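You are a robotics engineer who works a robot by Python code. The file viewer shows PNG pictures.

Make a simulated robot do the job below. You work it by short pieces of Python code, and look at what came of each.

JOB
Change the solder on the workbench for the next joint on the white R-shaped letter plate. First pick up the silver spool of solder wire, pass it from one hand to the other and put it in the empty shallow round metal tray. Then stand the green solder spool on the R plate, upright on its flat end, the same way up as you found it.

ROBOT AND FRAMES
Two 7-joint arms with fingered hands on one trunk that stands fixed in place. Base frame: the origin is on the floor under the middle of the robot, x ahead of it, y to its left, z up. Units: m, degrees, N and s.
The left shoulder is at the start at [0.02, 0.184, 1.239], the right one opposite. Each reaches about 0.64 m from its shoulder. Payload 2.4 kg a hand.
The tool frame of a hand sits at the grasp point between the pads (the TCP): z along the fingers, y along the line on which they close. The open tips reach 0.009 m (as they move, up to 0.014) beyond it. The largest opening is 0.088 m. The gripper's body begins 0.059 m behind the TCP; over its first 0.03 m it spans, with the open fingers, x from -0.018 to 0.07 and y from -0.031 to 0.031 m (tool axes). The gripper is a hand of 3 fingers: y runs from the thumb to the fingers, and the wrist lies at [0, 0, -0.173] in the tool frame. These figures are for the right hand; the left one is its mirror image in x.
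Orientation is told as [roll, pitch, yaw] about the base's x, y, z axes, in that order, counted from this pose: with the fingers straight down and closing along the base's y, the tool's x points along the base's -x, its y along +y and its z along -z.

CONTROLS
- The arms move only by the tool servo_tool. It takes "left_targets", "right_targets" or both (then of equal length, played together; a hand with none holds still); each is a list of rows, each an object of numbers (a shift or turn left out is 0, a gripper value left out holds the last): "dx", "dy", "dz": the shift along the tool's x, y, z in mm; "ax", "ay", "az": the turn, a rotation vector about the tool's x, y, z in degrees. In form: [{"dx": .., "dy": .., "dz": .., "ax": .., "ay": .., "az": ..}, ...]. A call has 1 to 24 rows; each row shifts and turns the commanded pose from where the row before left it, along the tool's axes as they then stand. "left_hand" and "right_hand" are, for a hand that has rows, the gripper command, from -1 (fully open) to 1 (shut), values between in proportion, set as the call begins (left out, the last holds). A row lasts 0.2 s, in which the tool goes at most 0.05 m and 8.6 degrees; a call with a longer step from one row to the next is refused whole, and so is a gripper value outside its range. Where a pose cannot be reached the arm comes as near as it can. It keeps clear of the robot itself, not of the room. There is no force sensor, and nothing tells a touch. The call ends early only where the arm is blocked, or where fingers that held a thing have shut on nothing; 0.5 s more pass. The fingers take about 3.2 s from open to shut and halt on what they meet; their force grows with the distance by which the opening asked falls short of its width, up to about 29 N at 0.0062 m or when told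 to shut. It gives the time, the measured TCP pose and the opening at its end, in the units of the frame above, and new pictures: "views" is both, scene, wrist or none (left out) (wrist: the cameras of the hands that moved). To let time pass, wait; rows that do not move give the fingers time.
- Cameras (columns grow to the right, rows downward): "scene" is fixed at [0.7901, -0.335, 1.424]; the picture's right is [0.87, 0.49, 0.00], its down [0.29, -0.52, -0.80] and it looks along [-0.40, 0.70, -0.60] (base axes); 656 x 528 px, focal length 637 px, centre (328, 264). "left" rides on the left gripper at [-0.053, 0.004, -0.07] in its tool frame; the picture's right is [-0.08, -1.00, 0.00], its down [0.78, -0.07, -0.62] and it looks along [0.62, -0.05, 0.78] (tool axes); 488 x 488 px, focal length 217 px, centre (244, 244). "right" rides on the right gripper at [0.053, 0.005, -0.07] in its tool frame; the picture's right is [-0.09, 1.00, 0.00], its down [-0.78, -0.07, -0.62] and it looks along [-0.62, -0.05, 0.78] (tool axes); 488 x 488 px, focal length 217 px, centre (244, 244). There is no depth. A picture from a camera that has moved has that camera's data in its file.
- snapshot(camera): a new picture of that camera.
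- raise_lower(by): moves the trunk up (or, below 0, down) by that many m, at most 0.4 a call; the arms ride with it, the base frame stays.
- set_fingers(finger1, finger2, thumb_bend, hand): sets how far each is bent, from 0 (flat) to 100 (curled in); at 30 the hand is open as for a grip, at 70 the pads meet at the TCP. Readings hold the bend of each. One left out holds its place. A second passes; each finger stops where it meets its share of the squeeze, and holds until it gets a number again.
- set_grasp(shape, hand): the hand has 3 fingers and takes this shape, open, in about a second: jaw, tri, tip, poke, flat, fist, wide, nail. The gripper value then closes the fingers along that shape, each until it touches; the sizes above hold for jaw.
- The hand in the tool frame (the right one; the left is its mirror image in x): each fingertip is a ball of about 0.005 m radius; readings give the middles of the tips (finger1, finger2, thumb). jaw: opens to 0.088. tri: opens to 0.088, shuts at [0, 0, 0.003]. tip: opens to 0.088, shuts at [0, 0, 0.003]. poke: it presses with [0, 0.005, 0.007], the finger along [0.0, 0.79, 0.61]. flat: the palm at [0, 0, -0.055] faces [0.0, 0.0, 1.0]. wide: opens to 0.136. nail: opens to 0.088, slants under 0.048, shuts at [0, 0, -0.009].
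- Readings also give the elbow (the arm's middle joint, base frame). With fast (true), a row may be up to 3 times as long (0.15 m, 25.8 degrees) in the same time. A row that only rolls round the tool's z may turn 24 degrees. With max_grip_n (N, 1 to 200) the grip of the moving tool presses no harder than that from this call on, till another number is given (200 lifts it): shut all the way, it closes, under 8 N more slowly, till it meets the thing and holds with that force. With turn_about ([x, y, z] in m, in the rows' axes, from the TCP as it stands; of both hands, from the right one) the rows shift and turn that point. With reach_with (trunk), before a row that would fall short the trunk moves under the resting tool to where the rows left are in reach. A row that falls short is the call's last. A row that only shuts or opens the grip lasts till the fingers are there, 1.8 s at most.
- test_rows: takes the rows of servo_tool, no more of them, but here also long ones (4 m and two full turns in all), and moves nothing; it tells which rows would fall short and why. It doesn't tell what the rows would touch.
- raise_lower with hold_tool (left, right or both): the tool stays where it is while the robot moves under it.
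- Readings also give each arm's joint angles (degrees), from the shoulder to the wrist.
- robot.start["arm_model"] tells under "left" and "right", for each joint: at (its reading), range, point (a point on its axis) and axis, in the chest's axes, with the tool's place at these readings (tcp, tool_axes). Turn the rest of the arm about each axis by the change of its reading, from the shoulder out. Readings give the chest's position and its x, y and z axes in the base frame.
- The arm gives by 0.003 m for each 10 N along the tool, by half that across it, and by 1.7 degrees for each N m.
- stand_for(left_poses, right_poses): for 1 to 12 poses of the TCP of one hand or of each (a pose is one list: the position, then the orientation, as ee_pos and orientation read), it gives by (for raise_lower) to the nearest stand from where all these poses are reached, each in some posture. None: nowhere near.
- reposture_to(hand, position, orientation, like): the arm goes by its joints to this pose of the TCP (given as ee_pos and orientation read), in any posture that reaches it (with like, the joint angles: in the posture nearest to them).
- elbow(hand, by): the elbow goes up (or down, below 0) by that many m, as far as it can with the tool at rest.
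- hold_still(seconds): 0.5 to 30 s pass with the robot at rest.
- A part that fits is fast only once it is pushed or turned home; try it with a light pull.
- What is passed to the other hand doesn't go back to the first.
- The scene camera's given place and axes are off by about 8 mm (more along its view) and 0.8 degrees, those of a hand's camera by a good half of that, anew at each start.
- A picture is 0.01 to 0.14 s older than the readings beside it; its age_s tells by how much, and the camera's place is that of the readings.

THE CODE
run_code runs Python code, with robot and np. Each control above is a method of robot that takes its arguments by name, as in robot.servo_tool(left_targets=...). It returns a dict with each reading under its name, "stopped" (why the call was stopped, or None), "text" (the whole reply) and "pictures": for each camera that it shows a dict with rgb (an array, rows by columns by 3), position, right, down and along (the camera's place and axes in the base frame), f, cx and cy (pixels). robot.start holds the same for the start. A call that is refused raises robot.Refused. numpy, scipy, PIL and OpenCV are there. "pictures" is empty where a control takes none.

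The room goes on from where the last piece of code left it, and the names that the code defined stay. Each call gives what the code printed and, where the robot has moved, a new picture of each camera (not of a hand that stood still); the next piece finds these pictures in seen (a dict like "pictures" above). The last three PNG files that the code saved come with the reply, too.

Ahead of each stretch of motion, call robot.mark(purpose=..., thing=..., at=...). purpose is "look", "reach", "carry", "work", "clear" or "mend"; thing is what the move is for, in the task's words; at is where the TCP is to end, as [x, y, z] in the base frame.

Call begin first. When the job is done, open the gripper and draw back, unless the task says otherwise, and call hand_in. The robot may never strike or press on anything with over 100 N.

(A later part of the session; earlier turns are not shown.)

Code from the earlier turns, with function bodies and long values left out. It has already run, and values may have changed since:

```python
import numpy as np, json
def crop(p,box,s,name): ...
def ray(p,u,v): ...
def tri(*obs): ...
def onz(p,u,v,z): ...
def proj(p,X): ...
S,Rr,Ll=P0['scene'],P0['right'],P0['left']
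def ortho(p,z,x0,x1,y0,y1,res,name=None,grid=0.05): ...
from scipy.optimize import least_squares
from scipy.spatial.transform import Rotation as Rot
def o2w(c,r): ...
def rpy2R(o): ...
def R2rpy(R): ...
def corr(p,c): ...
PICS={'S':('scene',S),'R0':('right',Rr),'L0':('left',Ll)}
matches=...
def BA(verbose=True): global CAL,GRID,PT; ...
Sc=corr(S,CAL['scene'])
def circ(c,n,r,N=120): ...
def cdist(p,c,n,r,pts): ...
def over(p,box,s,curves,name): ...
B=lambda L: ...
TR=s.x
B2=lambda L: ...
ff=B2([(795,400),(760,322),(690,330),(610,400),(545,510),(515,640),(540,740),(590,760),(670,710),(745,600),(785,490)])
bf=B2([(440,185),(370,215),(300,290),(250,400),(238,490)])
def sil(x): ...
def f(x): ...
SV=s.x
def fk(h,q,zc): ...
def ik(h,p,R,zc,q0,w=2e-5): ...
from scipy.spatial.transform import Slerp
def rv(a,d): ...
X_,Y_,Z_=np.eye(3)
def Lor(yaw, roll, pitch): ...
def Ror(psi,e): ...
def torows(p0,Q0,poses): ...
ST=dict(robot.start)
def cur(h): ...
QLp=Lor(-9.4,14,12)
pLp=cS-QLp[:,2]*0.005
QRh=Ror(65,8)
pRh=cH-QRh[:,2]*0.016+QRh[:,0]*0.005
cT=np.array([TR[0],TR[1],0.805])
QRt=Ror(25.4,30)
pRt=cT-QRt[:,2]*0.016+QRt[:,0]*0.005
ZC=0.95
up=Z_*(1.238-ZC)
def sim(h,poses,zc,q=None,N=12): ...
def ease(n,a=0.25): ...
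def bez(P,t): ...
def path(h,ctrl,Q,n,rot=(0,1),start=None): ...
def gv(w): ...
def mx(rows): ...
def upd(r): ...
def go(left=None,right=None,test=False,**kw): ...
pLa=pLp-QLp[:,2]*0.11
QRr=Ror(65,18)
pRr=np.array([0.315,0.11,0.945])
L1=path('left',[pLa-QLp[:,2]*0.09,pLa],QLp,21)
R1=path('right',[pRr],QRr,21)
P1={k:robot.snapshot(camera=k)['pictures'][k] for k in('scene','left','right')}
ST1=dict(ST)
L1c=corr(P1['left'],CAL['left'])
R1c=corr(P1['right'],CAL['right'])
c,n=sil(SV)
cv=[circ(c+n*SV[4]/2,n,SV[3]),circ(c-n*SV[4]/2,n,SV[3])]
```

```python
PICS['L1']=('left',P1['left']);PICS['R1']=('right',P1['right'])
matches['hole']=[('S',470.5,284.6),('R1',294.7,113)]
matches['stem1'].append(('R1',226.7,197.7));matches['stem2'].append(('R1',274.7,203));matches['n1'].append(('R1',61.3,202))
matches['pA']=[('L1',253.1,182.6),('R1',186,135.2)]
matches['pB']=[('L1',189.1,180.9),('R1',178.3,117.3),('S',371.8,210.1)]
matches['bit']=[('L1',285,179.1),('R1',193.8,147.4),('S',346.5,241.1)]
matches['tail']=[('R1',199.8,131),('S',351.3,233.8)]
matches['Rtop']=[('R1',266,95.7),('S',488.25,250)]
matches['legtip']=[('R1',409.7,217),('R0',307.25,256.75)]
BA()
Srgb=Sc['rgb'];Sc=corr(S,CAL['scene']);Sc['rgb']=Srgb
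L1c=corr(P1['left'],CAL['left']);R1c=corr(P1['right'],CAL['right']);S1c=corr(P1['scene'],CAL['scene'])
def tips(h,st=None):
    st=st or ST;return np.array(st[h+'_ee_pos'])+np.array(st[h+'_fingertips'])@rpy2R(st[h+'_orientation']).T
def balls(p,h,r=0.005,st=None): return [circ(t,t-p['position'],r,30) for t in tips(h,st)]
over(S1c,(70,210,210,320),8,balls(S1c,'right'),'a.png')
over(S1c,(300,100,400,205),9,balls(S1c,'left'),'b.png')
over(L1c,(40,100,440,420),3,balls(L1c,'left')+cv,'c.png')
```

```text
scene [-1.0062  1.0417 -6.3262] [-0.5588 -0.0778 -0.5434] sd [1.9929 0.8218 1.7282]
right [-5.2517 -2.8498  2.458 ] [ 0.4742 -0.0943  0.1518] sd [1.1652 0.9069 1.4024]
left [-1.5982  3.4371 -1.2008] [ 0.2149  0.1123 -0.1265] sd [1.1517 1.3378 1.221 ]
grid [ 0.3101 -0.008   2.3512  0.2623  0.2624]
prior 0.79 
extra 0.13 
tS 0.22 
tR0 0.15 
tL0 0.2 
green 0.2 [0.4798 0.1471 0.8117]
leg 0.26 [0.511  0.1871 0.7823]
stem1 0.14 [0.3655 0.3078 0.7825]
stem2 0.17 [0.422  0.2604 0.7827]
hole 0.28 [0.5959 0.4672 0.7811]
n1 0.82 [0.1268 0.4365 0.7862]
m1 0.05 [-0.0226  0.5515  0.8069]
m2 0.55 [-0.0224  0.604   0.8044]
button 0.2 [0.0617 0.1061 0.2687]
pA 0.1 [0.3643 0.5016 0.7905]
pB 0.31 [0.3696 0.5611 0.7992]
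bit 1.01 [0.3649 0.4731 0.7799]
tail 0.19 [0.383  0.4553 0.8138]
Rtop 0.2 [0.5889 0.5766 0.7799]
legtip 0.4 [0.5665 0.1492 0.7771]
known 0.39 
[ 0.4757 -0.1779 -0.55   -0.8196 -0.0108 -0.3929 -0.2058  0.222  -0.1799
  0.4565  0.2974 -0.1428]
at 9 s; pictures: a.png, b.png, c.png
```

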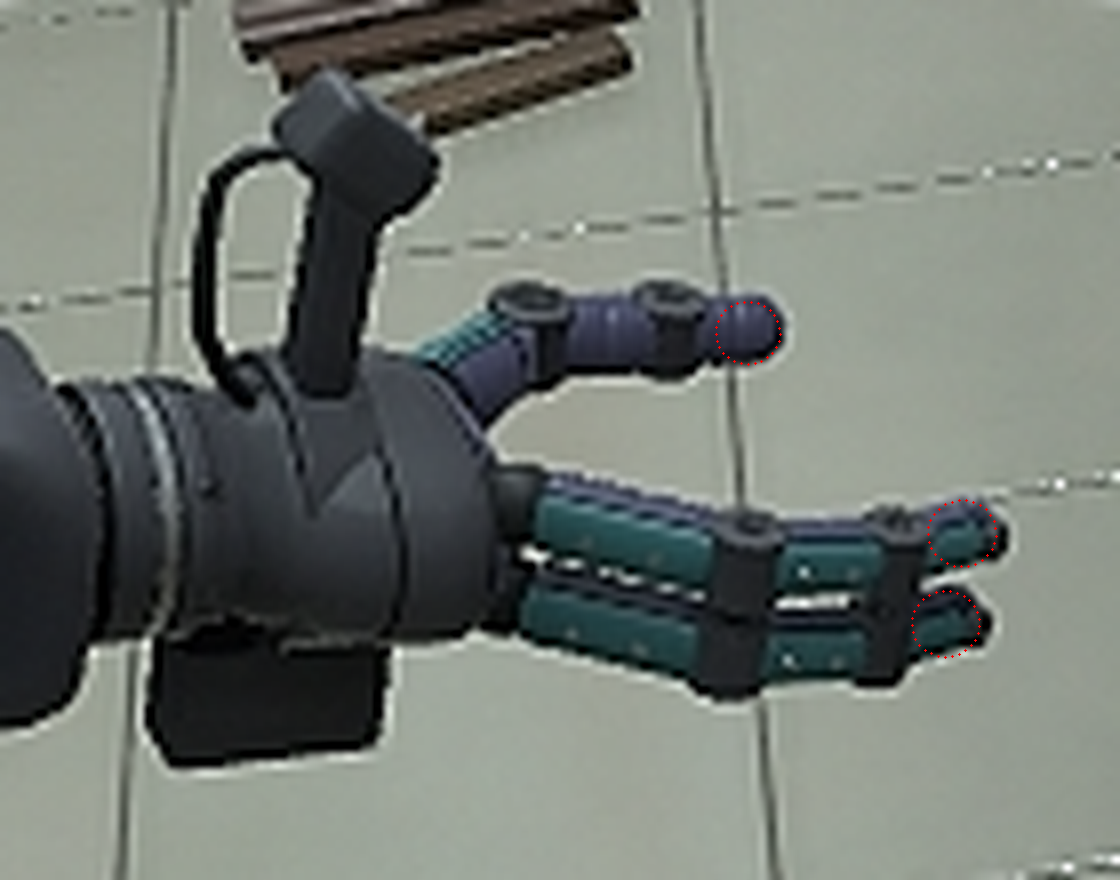

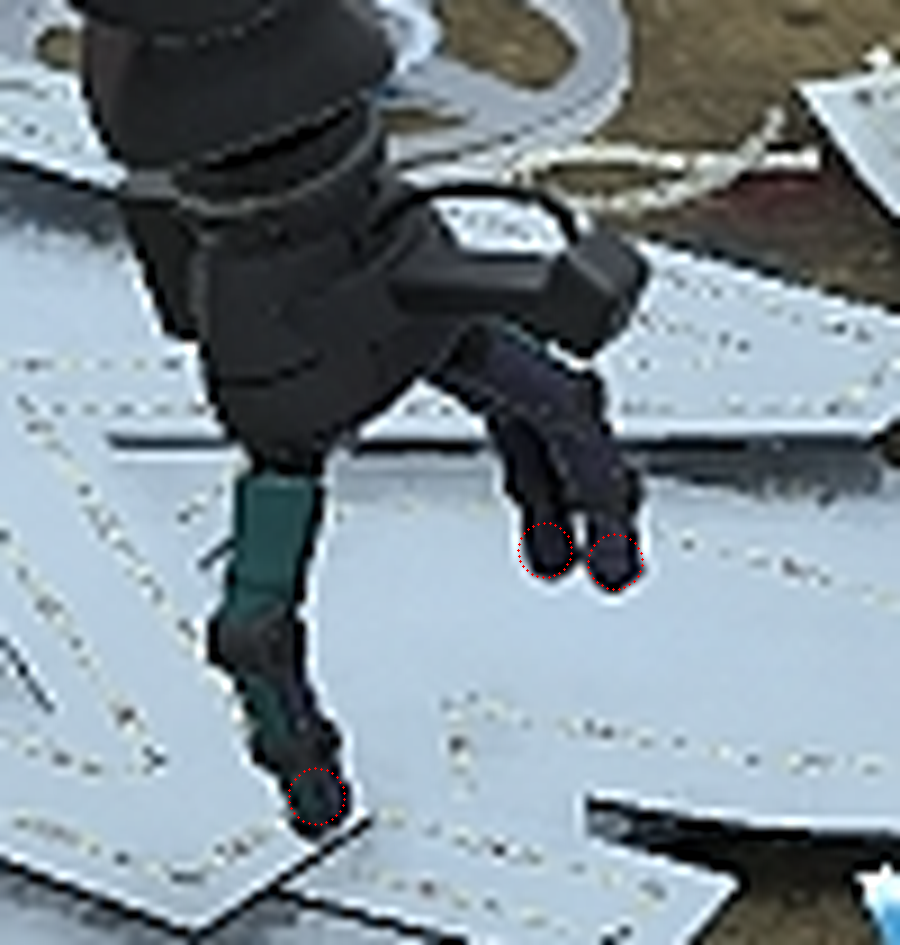

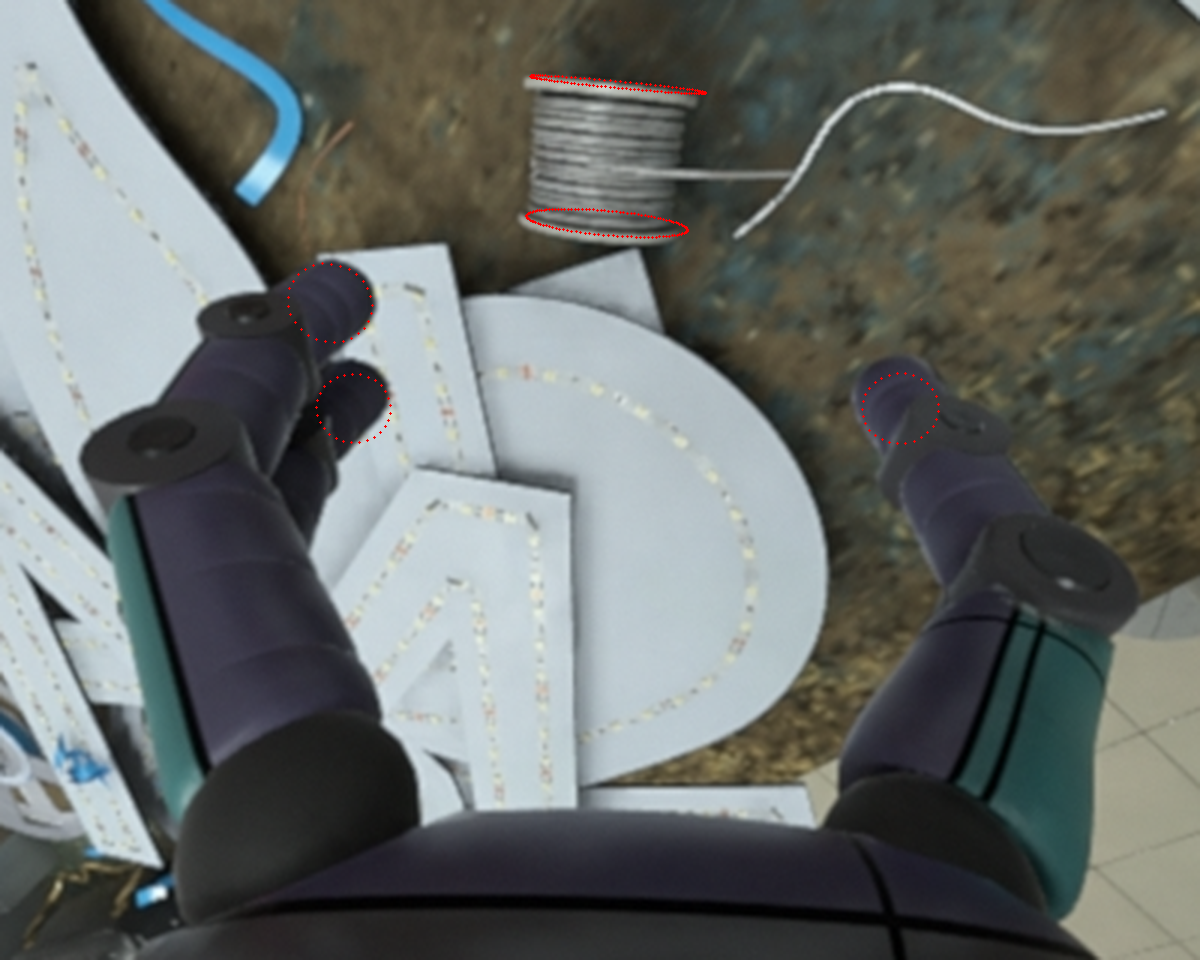

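```python
B3=lambda L:np.array(L)/7+[170,90]
lf=B3([(314,249),(720,293)]);lb=B3([(340,612),(450,634),(560,642),(640,636)])
def ext(p,c,n,r):
    uv=proj(p,circ(c,n,r,720));return uv[uv[:,0].argmin()],uv[uv[:,0].argmax()]
def f(x):
    c=x[:3];n=np.array([np.cos(x[3]),np.sin(x[3]),0]);r=x[4];h=x[5]/2
    a,b=ext(L1c,c+n*h,n,r);a2,b2=ext(L1c,c-n*h,n,r)
    return np.r_[cdist(Sc,c+n*h,n,r,ff),cdist(Sc,c-n*h,n,r,bf),proj(Sc,c+n*h)-B2((660,538)),a-lf[0],b-lf[1],cdist(L1c,c-n*h,n,r,lb),a2[0]-B3((302,590))[0],b2[0]-B3((676,620))[0]]
s=least_squares(f,[.391,.505,.803,-.16,.023,.035],diff_step=1e-4);print(s.x,np.degrees(s.x[3]),s.fun)
cS=s.x[:3].copy();yawS=np.degrees(s.x[3]);aS=np.array([np.cos(s.x[3]),np.sin(s.x[3]),0]);rS,lS=s.x[4:6]
QLp=Lor(yawS,10,19)
mid=np.array([0,-0.0005,0.0035])
pLp=cS-aS*0.0015+QLp[:,2]*0.002-QLp@mid
print(pLp,pLp+np.array(ST['left_fingertips'])@QLp.T)
w0=cS+Z_*0.02;print('tail in tool frame',[(QLp.T@(w0+(PT['tail']-w0)*t-pLp)) for t in (0.4,0.6,0.8,1)])
L2=path('left',[pLp-QLp[:,2]*0.075,pLp-QLp[:,2]*0.04,pLp],QLp,10,rot=(0,0.6))
go(L2,test=True)
```

```text
[ 0.3899  0.5075  0.8017 -0.1754  0.0231  0.0363] -10.04752711370557 [-0.5333 -0.263  -0.0935  0.1477  0.3371  0.3101  0.2731  0.1994 -0.2403
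 -0.5129 -0.5959 -0.1984 -0.2776 -0.1818 -0.3724 -0.764   0.2421 -0.1157
  0.1182  0.5213  0.007   0.4195  0.3512  0.3165  0.193  -0.2635  0.3612
 -0.0912]
[0.388  0.5081 0.8031] [[0.4044 0.5442 0.8088]
 [0.3887 0.5475 0.8033]
 [0.3822 0.4697 0.7936]]
tail in tool frame [array([-0.0089, -0.0183, -0.0169]), array([-0.0094, -0.0289, -0.017 ]), array([-0.0099, -0.0396, -0.0171]), array([-0.0104, -0.0502, -0.0172])]
{'left_targets': (np.float64(15.267232624152946), np.float64(1.7687311836454966))} every row is in reach
left fingertips at the last pose, as now bent (base frame): [[0.403, 0.545, 0.808], [0.388, 0.548, 0.803], [0.382, 0.47, 0.793]]
at 9 s; pictures: scene
```

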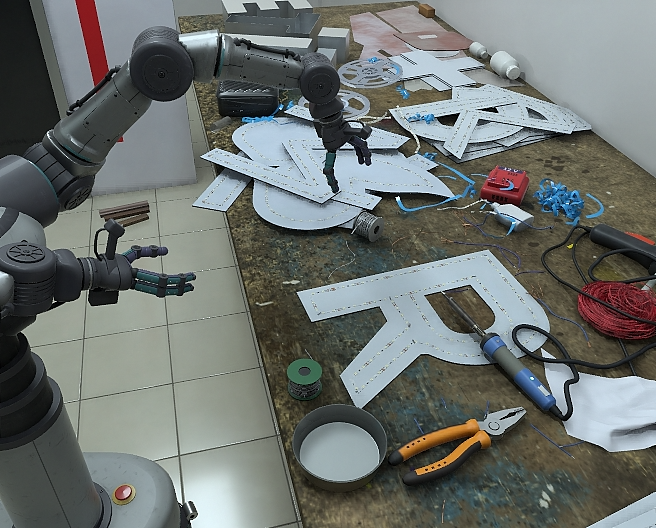

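```python
robot.mark(purpose='reach',thing='silver spool of solder wire',at=[float(v) for v in pLp])
r2=go(L2,views='both')
def spool(c,a,r=None,l=None):
    r=r or rS;l=l or lS;return [circ(c+a*l/2,a,r),circ(c-a*l/2,a,r)]
def cam(r,k): return corr(r['pictures'][k],CAL[k])
over(cam(r2,'left'),(60,100,420,400),3,spool(cS,aS)+balls(cam(r2,'left'),'left'),'a.png')
over(cam(r2,'scene'),(320,160,420,260),9,spool(cS,aS),'b.png')
crop(robot.snapshot(camera='right')['pictures']['right'],(140,60,240,160),9,'c.png')
```

```text
clock: 11.7
left_ee_pos: [0.3881, 0.5084, 0.8024]
left_orientation: [10.6, -18.8, -13.1]
left_gripper_width: 0.0673
left_shape: jaw
left_bend: [40.0, 40.0, 40.0]
left_fingertips: [[-0.0089, 0.0388, 0.0042], [0.008, 0.0384, 0.0042], [-0.0001, -0.0399, 0.0028]]
left_joint angles: [127.8, 41.4, -19.8, 54.2, 5.2, -44.5, 29.6]
left_elbow: [0.1753, 0.3523, 1.0381]
right_ee_pos: [0.3154, 0.1094, 0.9451]
right_orientation: [0.7, 71.9, -114.3]
right_gripper_width: 0.0651
right_shape: jaw
right_bend: [40.0, 40.0, 41.0]
right_fingertips: [[0.0079, 0.0379, 0.0028], [-0.008, 0.0381, 0.0029], [-0.0003, -0.0395, 0.0031]]
right_joint angles: [117.3, 23.1, 74.4, 121.2, 28.6, 25.7, -1.0]
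right_elbow: [0.2288, -0.2557, 1.053]
left joints allow a turn about the tool's z of: [230.0, -160.0]
trunk travel left (down, up): [-0.164, 0.666]
chest position: [0.001, -0.0003, 0.9506]
chest axes: [[1.0, 0.0, -0.0003], [0.0, 1.0, -0.0002], [0.0003, 0.0002, 1.0]]
at 12 s; pictures: scene, left, a.png, b.png, c.png
```

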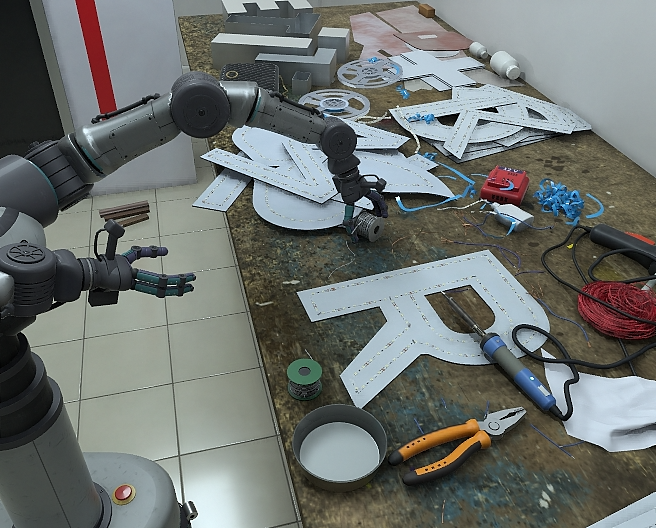

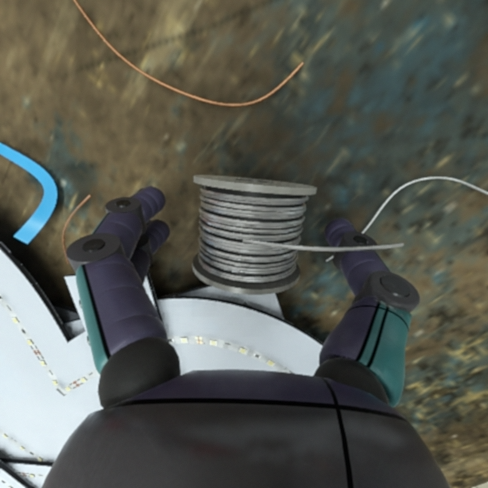

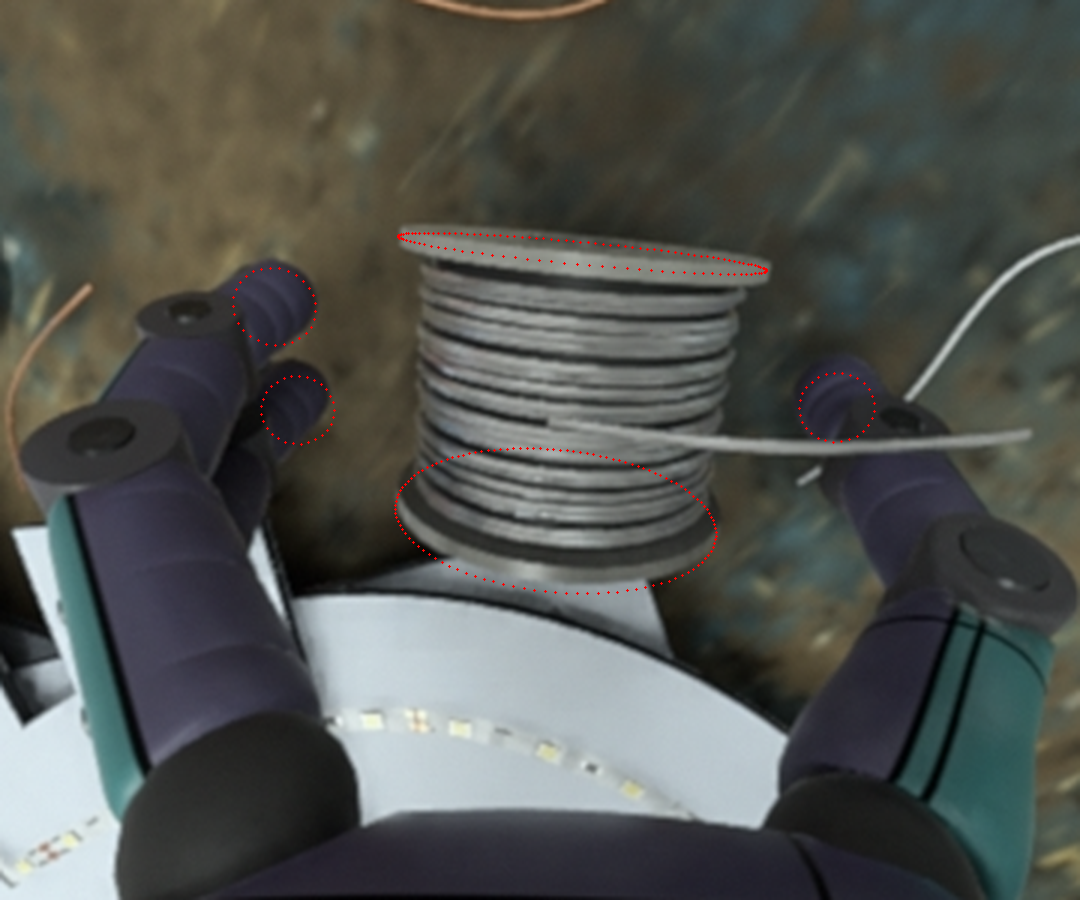

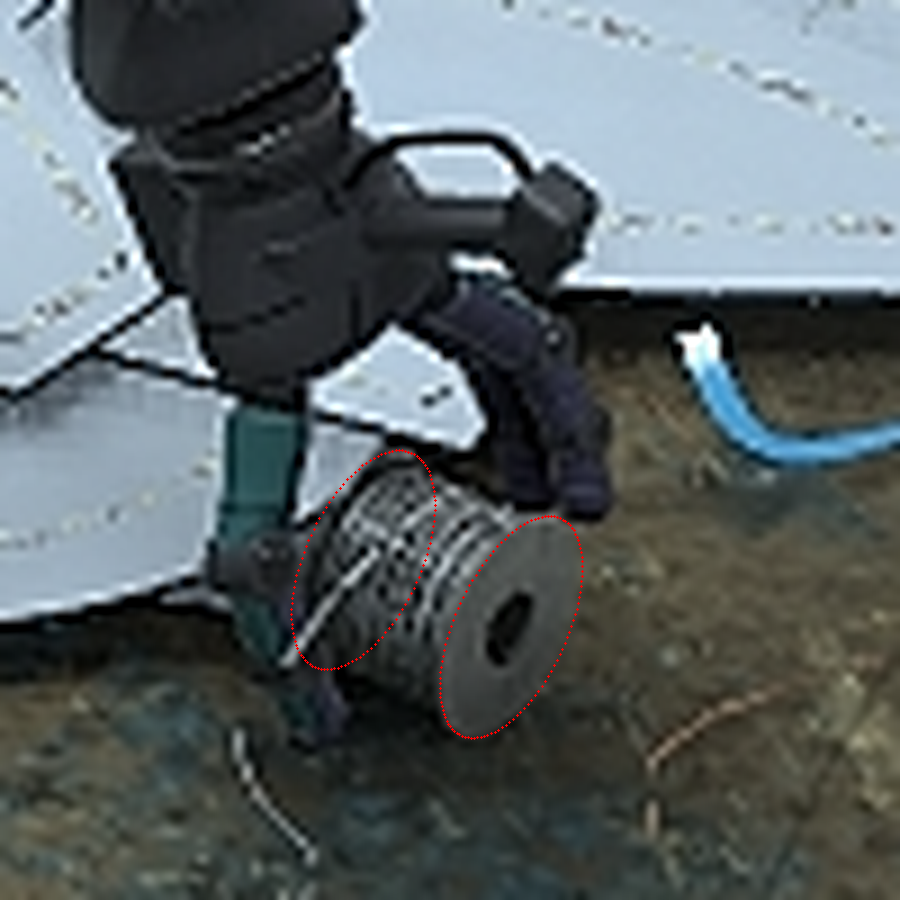

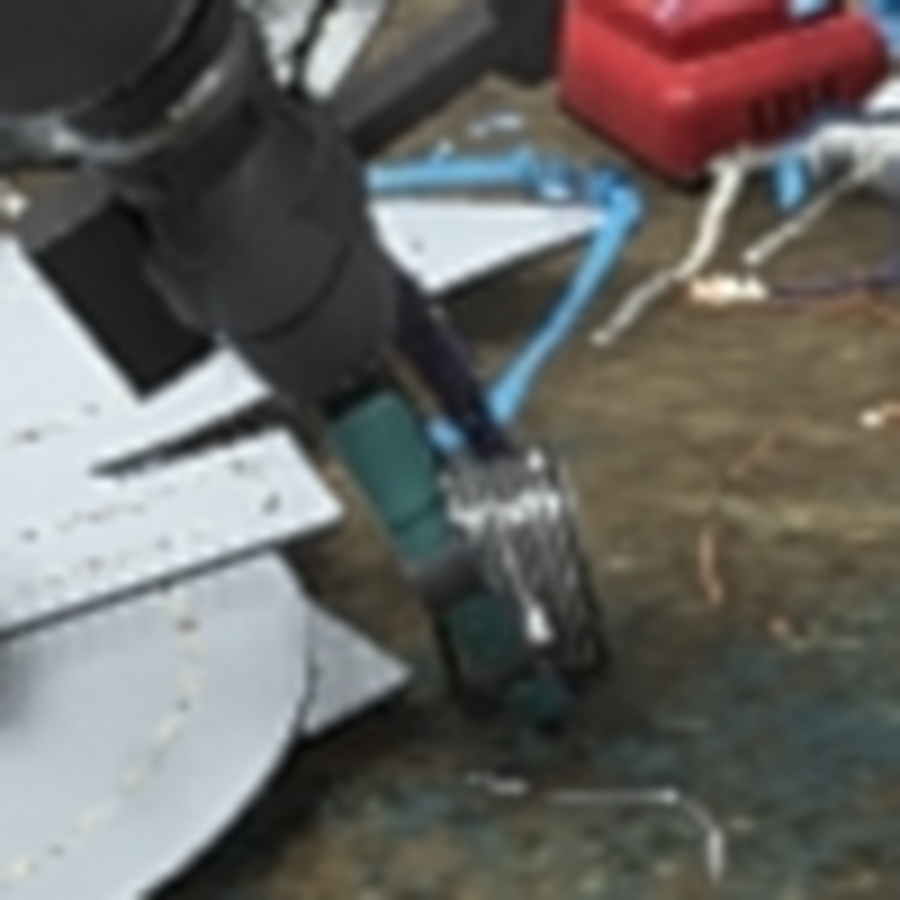

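```python
r3=upd(robot.servo_tool(left_targets=[{}],left_hand=1,max_grip_n=16,views='both'))
over(cam(r3,'left'),(60,100,420,400),3,spool(cS,aS)+balls(cam(r3,'left'),'left'),'a.png')
over(cam(r3,'scene'),(320,160,420,260),9,spool(cS,aS),'b.png')
```

```text
clock: 14.5
left_ee_pos: [0.3881, 0.5083, 0.8023]
left_orientation: [10.6, -18.8, -13.1]
left_gripper_width: 0.0343
left_shape: jaw
left_bend: [56.0, 57.0, 51.0]
left_fingertips: [[-0.0082, 0.0198, 0.0031], [0.0079, 0.0186, 0.0022], [-0.0003, -0.0253, 0.0023]]
left_joint angles: [127.8, 41.4, -19.8, 54.3, 5.2, -44.5, 29.5]
left_elbow: [0.1753, 0.3523, 1.0381]
right_ee_pos: [0.3154, 0.1094, 0.9451]
right_orientation: [0.7, 71.9, -114.3]
right_gripper_width: 0.0651
right_shape: jaw
right_bend: [40.0, 40.0, 41.0]
right_fingertips: [[0.0079, 0.0379, 0.0028], [-0.008, 0.0381, 0.0029], [-0.0003, -0.0395, 0.0031]]
right_joint angles: [117.3, 23.1, 74.4, 121.2, 28.5, 25.7, -1.0]
right_elbow: [0.2288, -0.2557, 1.053]
left joints allow a turn about the tool's z of: [230.0, -160.0]
trunk travel left (down, up): [-0.164, 0.666]
chest position: [0.001, -0.0002, 0.9506]
chest axes: [[1.0, 0.0, -0.0003], [0.0, 1.0, -0.0002], [0.0003, 0.0002, 1.0]]
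at 15 s; pictures: scene, left, a.png, b.png
```

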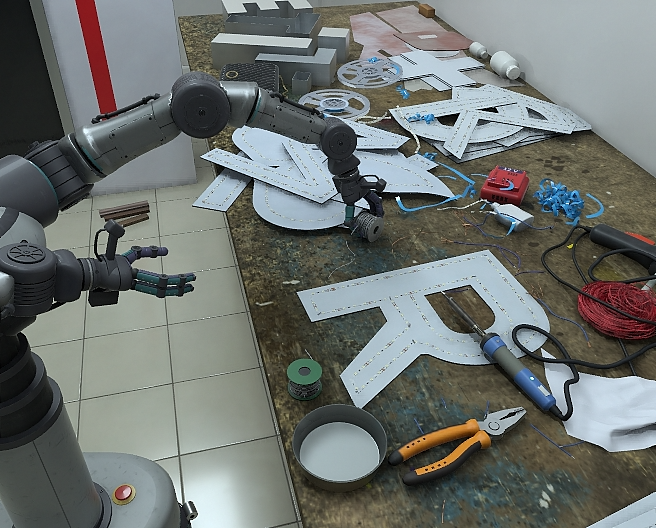

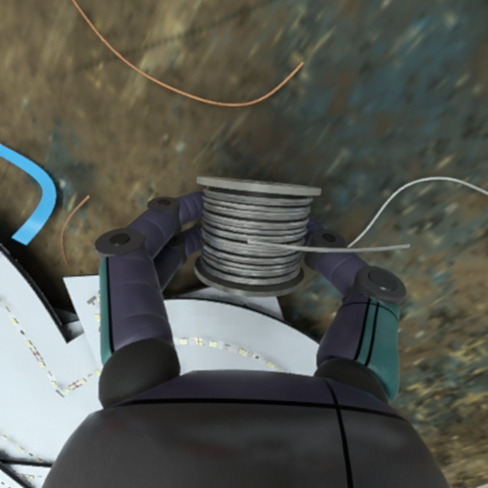

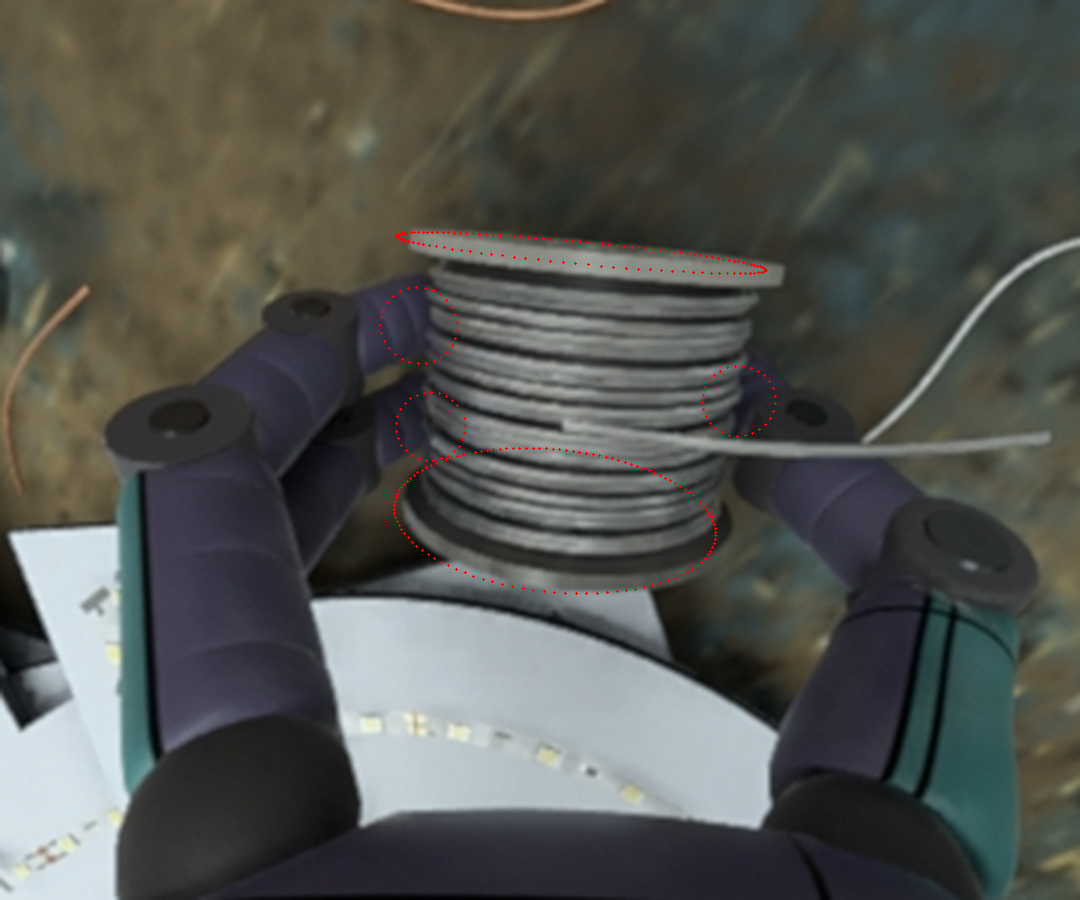

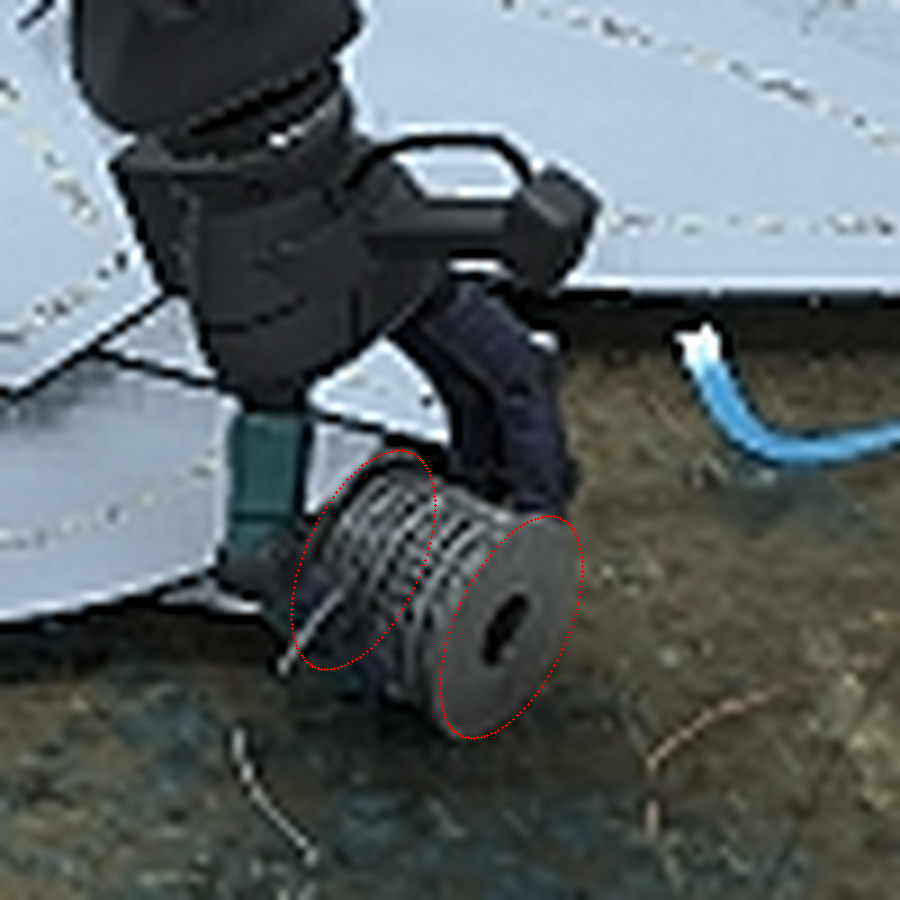

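```python
p,Q=cur('left');cS_t=Q.T@(cS+np.array([0,-0.0012,0])-p);aS_t=Q.T@aS;print(cS_t,aS_t)
cH=np.array([0.383,0.254,0.895]);QLh=Lor(-25,-30,19);pLh=cH-QLh@cS_t
L3=path('left',[p+[0.004,0,0.075],p+[0.002,-0.02,0.11],pLh],QLh,16,rot=(0.12,1))
go(L3,test=True)
robot.mark(purpose='carry',thing='silver spool of solder wire',at=[float(v) for v in pLh])
r4=go(L3,views='both')
r4['pictures']['right']=robot.snapshot(camera='right')['pictures']['right']
p,Q=cur('left');cv=spool(p+Q@cS_t,Q@aS_t)
over(cam(r4,'left'),(60,100,420,400),3,cv,'a.png')
over(cam(r4,'scene'),(220,160,360,300),7,cv,'b.png')
over(cam(r4,'right'),(170,60,310,200),7,cv,'c.png')
```

```text
[-0.0019 -0.0017  0.001 ] [-0.9453 -0.0069  0.3261]
{'left_targets': (np.float64(25.408374800447195), np.float64(3.967361969873684))} every row is in reach
left fingertips at the last pose, as now bent (base frame): [[0.396, 0.268, 0.884], [0.38, 0.272, 0.88], [0.371, 0.236, 0.905]]
clock: 18.1
left_ee_pos: [0.3797, 0.2562, 0.8936]
left_orientation: [-31.5, -16.2, -15.7]
left_gripper_width: 0.0342
left_shape: jaw
left_bend: [56.0, 57.0, 51.0]
left_fingertips: [[-0.0083, 0.0217, 0.0028], [0.0079, 0.0186, 0.0022], [-0.0003, -0.0253, 0.0023]]
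left_joint angles: [145.1, 27.0, -7.5, 77.0, 17.9, -71.8, 41.6]
left_elbow: [0.1607, 0.2969, 1.1104]
right_ee_pos: [0.3154, 0.1094, 0.9451]
right_orientation: [0.7, 71.9, -114.3]
right_gripper_width: 0.0651
right_shape: jaw
right_bend: [40.0, 40.0, 41.0]
right_fingertips: [[0.0079, 0.0379, 0.0028], [-0.008, 0.0381, 0.0029], [-0.0003, -0.0395, 0.0031]]
right_joint angles: [117.3, 23.1, 74.4, 121.2, 28.5, 25.7, -1.0]
right_elbow: [0.2288, -0.2557, 1.053]
left joints allow a turn about the tool's z of: [250.0, -150.0]
trunk travel left (down, up): [-0.164, 0.666]
chest position: [0.001, -0.0002, 0.9506]
chest axes: [[1.0, 0.0, -0.0004], [0.0, 1.0, -0.0002], [0.0004, 0.0002, 1.0]]
at 18 s; pictures: scene, left, a.png, b.png, c.png
```

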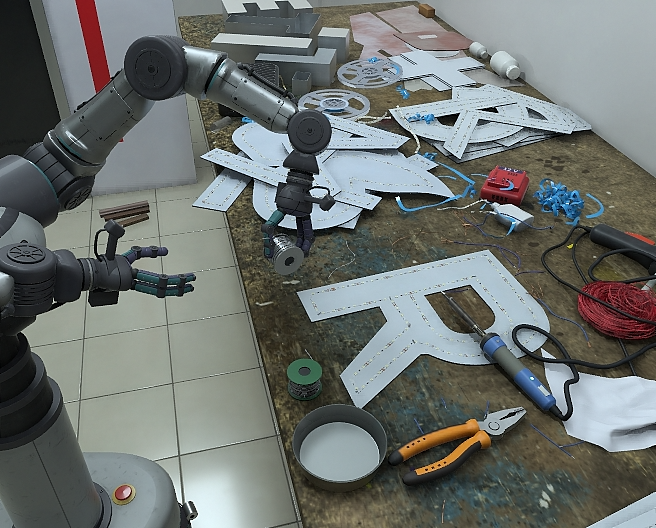

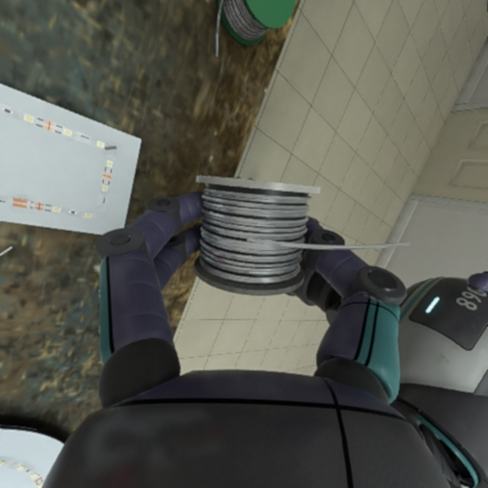

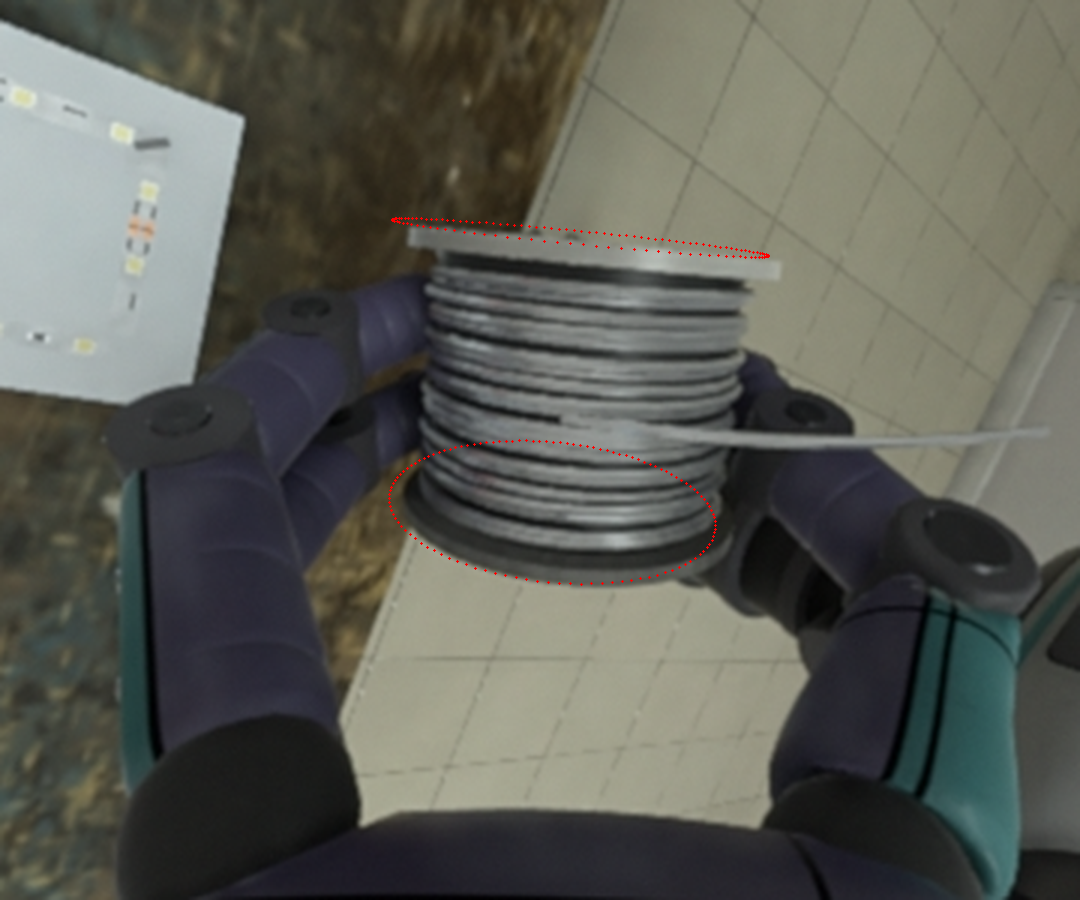

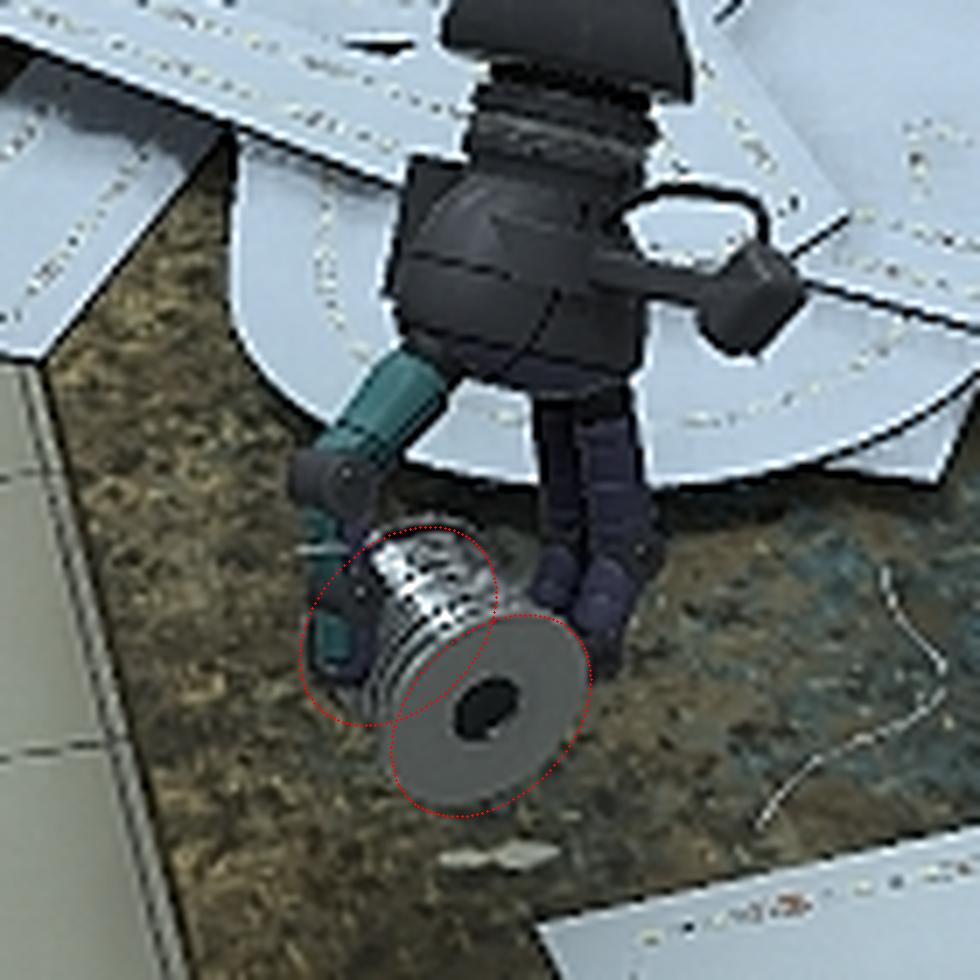

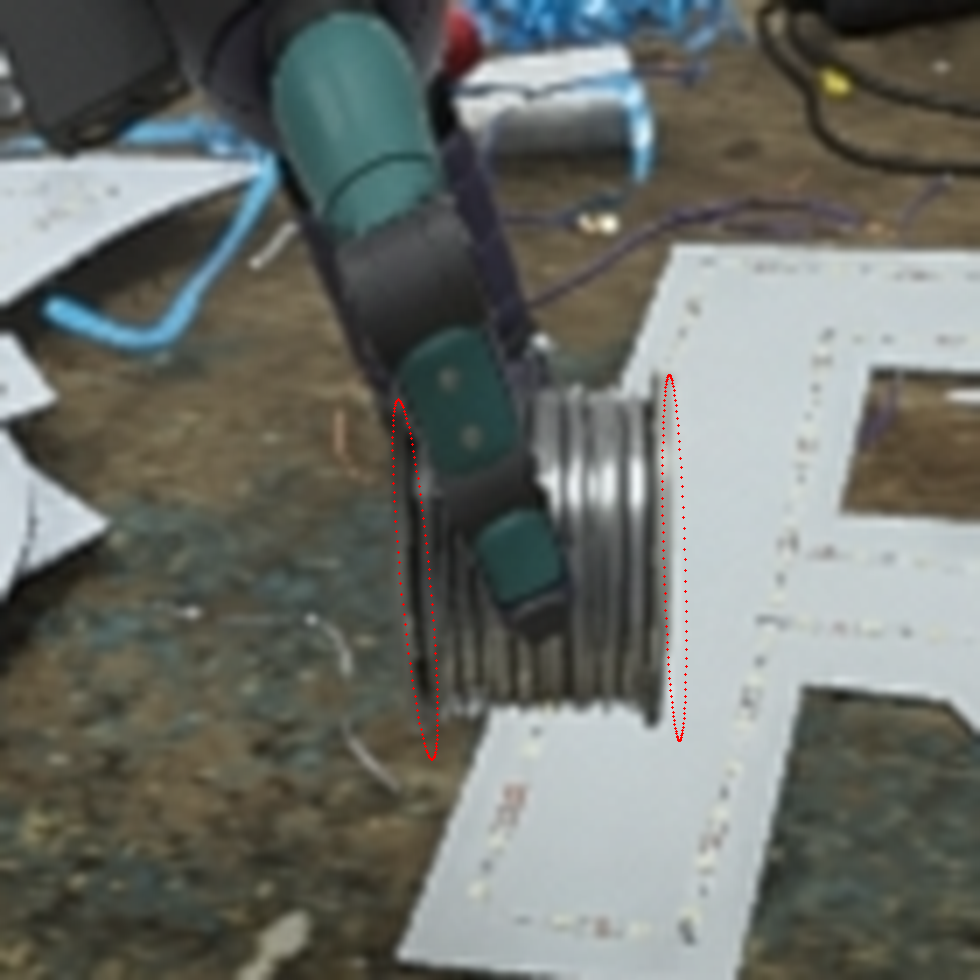

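```python
def intool(pic,st,h,u,v,x):
    o,d=ray(pic,u,v);p=np.array(st[h+'_ee_pos']);Q=rpy2R(st[h+'_orientation']);o=Q.T@(o-p);d=Q.T@d;return o+d*(x-o[0])/d[0]
for r_,pts in ((r4,[(178,415,-.016),(310,307,-.015),(968,538,-.009),(803,408,-.008)]),(r2,[(100,433,-.016),(188,310,-.015),(1005,555,-.009),(900,415,-.008)])):
    print([intool(cam(r_,'left'),r_,'left',60+u/3,100+v/3,x) for u,v,x in pts])
# box under the right hand, from the scene picture
def intool_y(pic,st,h,u,v,y):
    o,d=ray(pic,u,v);p=np.array(st[h+'_ee_pos']);Q=rpy2R(st[h+'_orientation']);o=Q.T@(o-p);d=Q.T@d;return o+d*(y-o[1])/d[1]
for y in (0.008,0.012): print([intool_y(S1c,ST1,'right',70+u/8,210+v/8,y) for u,v in [(380,748),(170,768),(490,630)]])
# tray again, with two cameras
R1c=corr(P1['right'],CAL['right']);Rc=corr(Rr,CAL['right'])
rimc=circ(TR[:3],Z_,TR[3]);floc=circ([*TR[:2],0.782],Z_,TR[4])
over(R1c,(400,180,488,290),9,[rimc,floc],'a.png')
```

```text
[array([-0.016 ,  0.0318, -0.0311]), array([-0.015 ,  0.0277, -0.0096]), array([-0.009 , -0.0376, -0.0324]), array([-0.008 , -0.0288, -0.0117])]
[array([-0.016 ,  0.0399, -0.0317]), array([-0.015 ,  0.0429, -0.0089]), array([-0.009 , -0.0403, -0.0327]), array([-0.008 , -0.0407, -0.0094])]
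[array([-0.0396,  0.008 , -0.0696]), array([-0.0388,  0.008 , -0.1008]), array([-0.0206,  0.008 , -0.0552])]
[array([-0.0368,  0.012 , -0.0714]), array([-0.036 ,  0.012 , -0.1023]), array([-0.0179,  0.012 , -0.0571])]
at 18 s; pictures: a.png
```

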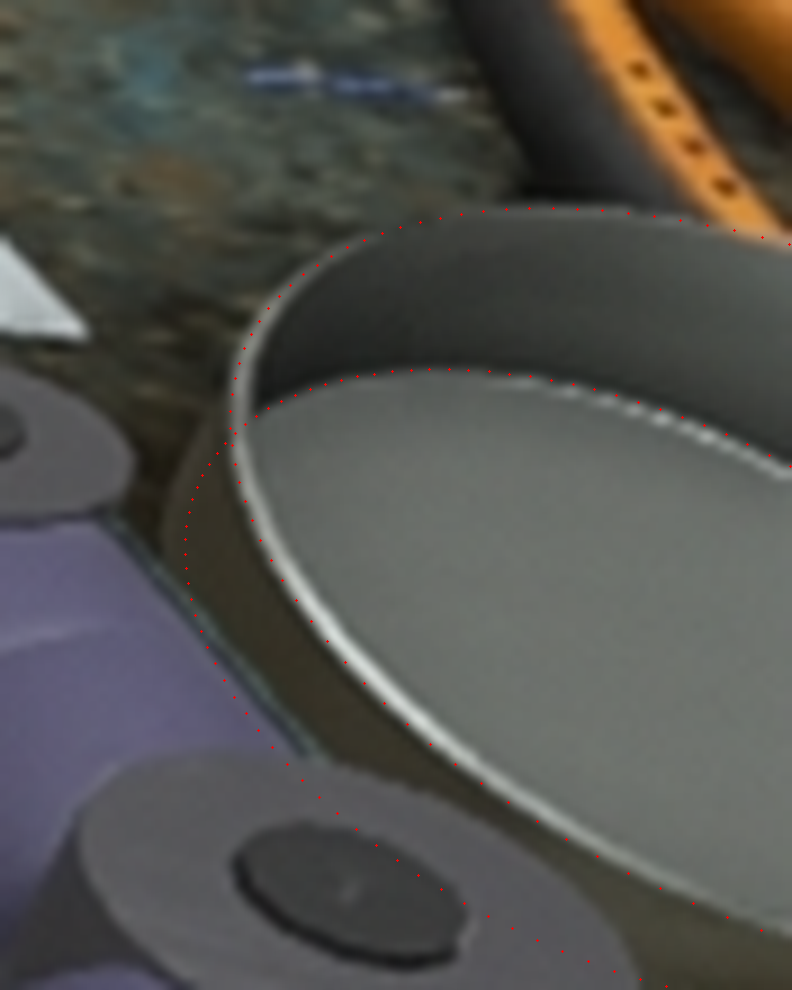

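```python
def handpts(w,h='right'):
    f=(w-0.035)/(0.067-0.035);P=[]
    ch=np.array([[0.0228+f*.016,.003],[.030+f*.0128,-.0095],[.0345+f*.0058,-.0315],[.02,-.062]]);rr=[.0055,.0068,.008,.008]
    for x,sg in((.008,1),(-.008,1),(0,-1)):
        for i in range(3):
            for t in np.linspace(0,1,8):
                c=ch[i]*(1-t)+ch[i+1]*t;P.append([x,sg*c[0],c[1],rr[i]*(1-t)+rr[i+1]*t])
        for i,r_ in((1,.0055),(2,.007)):
            for a in np.linspace(0,6.28,12):
                for e in(-.008,.008): P.append([x+e,sg*ch[i][0]+r_*np.cos(a),ch[i][1]+r_*np.sin(a),0])
    for y in np.linspace(-.031,.031,9):
        for x in(-.018,0,.018):
            for z in(-.056,-.075,-.09): P.append([x,y,z,0])
    for y in(-.012,0,.012):
        for z in(-.069,-.085,-.102): P.append([-.04,y,z,0])
    P.append([.06,.005,-.078,.015]);P.append([.035,.005,-.08,.008]);P.append([0,0,-.173,.045]);P.append([0,0,-.13,.03])
    P=np.array(P)
    if h=='left': P[:,0]*=-1
    return P
def hw(p,Q,w,h='right'):
    P=handpts(w,h);return p+P[:,:3]@Q.T,P[:,3]
def rimclear(p,Q,w,h='right'):
    W,r_=hw(p,Q,w,h);return (np.hypot(np.linalg.norm(W[:,:2]-TR[:2],axis=1)-TR[3],W[:,2]-TR[2])-r_).min()-0.001
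def hh(pl,Ql,wl,pr,Qr,wr):
    A,ra=hw(pl,Ql,wl,'left');B_,rb=hw(pr,Qr,wr);return (np.linalg.norm(A[:,None]-B_[None],axis=2)-ra[:,None]-rb[None]).min()
u=np.array([np.cos(np.radians(25.4)),np.sin(np.radians(25.4)),0])
for off in([-.003,0,.016],[-.006,0,.014]):
    for e,sh in((28,.004),(30,0),(32,0),(34,-.004),(36,-.008)):
        Q=Ror(25.4,e);p=np.array([*TR[:2],0.805])+u*sh-Q@off
        print(off,e,sh,round(rimclear(p,Q,.035),4),round(rimclear(p,Q,.054),4),round(np.linalg.norm(p-.173*Q[:,2]-[.0207,-.1847,.9506]),4))
p,Q=cur('left');aH=Q@aS_t;cH=p+Q@cS_t-aH*0.001+Z_*0.0012;print(cH,aH,np.degrees(np.arctan2(aH[1],aH[0])))
offR=np.array([-.004,-.001,.0152])
Q_=Ror(65,12);z=Q_[:,2]-aH*(aH@Q_[:,2]);z/=np.linalg.norm(z);QRh=np.stack([np.cross(aH,z),aH,z],1);pRh=cH-QRh@offR
print(pRh,[round(hh(p,Q,wl,pRh,QRh,wr),4) for wl,wr in((.037,.065),(.037,.033),(.066,.033))])
R2=path('right',[pRh-QRh[:,2]*0.08,pRh],QRh,12,rot=(0,0.7));go(None,R2,test=True)
```

```text
[-0.003, 0, 0.016] 28 0.004 0.0057 0.0043 0.4522
[-0.003, 0, 0.016] 30 0 0.0067 0.0025 0.4509
[-0.003, 0, 0.016] 32 0 0.008 0.003 0.4538
[-0.003, 0, 0.016] 34 -0.004 0.0064 0.0016 0.453
[-0.003, 0, 0.016] 36 -0.008 0.0047 0.0009 0.4524
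[-0.006, 0, 0.014] 28 0.004 0.0081 0.0063 0.4552
[-0.006, 0, 0.014] 30 0 0.0086 0.0048 0.4539
[-0.006, 0, 0.014] 32 0 0.01 0.0052 0.4569
[-0.006, 0, 0.014] 34 -0.004 0.0091 0.004 0.4562
[-0.006, 0, 0.014] 36 -0.008 0.0074 0.0033 0.4557
[0.38   0.2542 0.8954] [ 0.8999 -0.436   0.0002] -25.850731795113518
[0.3748 0.2411 0.9024] [np.float64(0.0221), np.float64(0.0089), np.float64(0.0132)]
{'right_targets': (np.float64(16.420176521584658), np.float64(0.9585499465338256))} every row is in reach
right fingertips at the last pose, as now bent (base frame): [[0.411, 0.229, 0.91], [0.41, 0.226, 0.894], [0.341, 0.261, 0.902]]
at 18 s; pictures: scene
```

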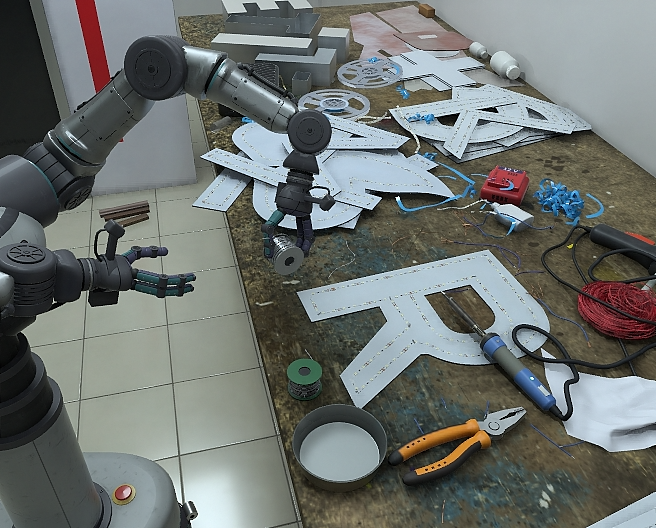

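```python
offR=np.array([-.0048,-.0015,.0143]);pRh=cH-QRh@offR
R2=path('right',[pRh-QRh[:,2]*0.08,pRh],QRh,12,rot=(0,0.7))
robot.mark(purpose='reach',thing='silver spool of solder wire',at=[float(v) for v in pRh])
r5=go(None,R2,right_hand=gv(0.058),views='both')
r5['pictures']['left']=robot.snapshot(camera='left')['pictures']['left']
cv=spool(cH,aH,l=0.035)
over(cam(r5,'left'),(120,60,480,360),3,cv,'a.png')
over(cam(r5,'scene'),(200,170,340,310),7,cv,'b.png')
over(cam(r5,'right'),(100,60,460,360),3,cv+balls(cam(r5,'right'),'right'),'c.png')
for t in tips('right'): d=t-cH;print(d@aH,np.linalg.norm(d-aH*(d@aH)))
```

```text
clock: 20.8
left_ee_pos: [0.3798, 0.2567, 0.8936]
left_orientation: [-31.5, -16.2, -15.6]
left_gripper_width: 0.0342
left_shape: jaw
left_bend: [56.0, 57.0, 51.0]
left_fingertips: [[-0.0083, 0.0217, 0.0028], [0.0079, 0.0186, 0.0022], [-0.0003, -0.0253, 0.0023]]
left_joint angles: [145.1, 27.0, -7.5, 77.0, 17.9, -71.8, 41.6]
left_elbow: [0.1603, 0.2983, 1.1107]
right_ee_pos: [0.376, 0.2419, 0.9029]
right_orientation: [-1.0, 78.0, -117.3]
right_gripper_width: 0.057
right_shape: jaw
right_bend: [44.0, 44.0, 45.0]
right_fingertips: [[0.0079, 0.0339, 0.0041], [-0.0078, 0.0337, 0.0044], [0.0002, -0.0353, 0.0027]]
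right_joint angles: [97.6, -8.6, 77.7, 77.1, 14.6, 19.6, 0.1]
right_elbow: [0.2501, -0.1207, 0.9786]
right joints allow a turn about the tool's z of: [170.0, -260.0]
trunk travel left (down, up): [-0.164, 0.666]
chest position: [0.001, -0.0002, 0.9506]
chest axes: [[1.0, 0.0, -0.0004], [0.0, 1.0, -0.0003], [0.0004, 0.0003, 1.0]]
0.035715376402286864 0.016111399249022513
0.03543261213796712 0.010473474233927449
-0.0335336104689865 0.012261965298324106
at 21 s; pictures: scene, right, a.png, b.png, c.png
```

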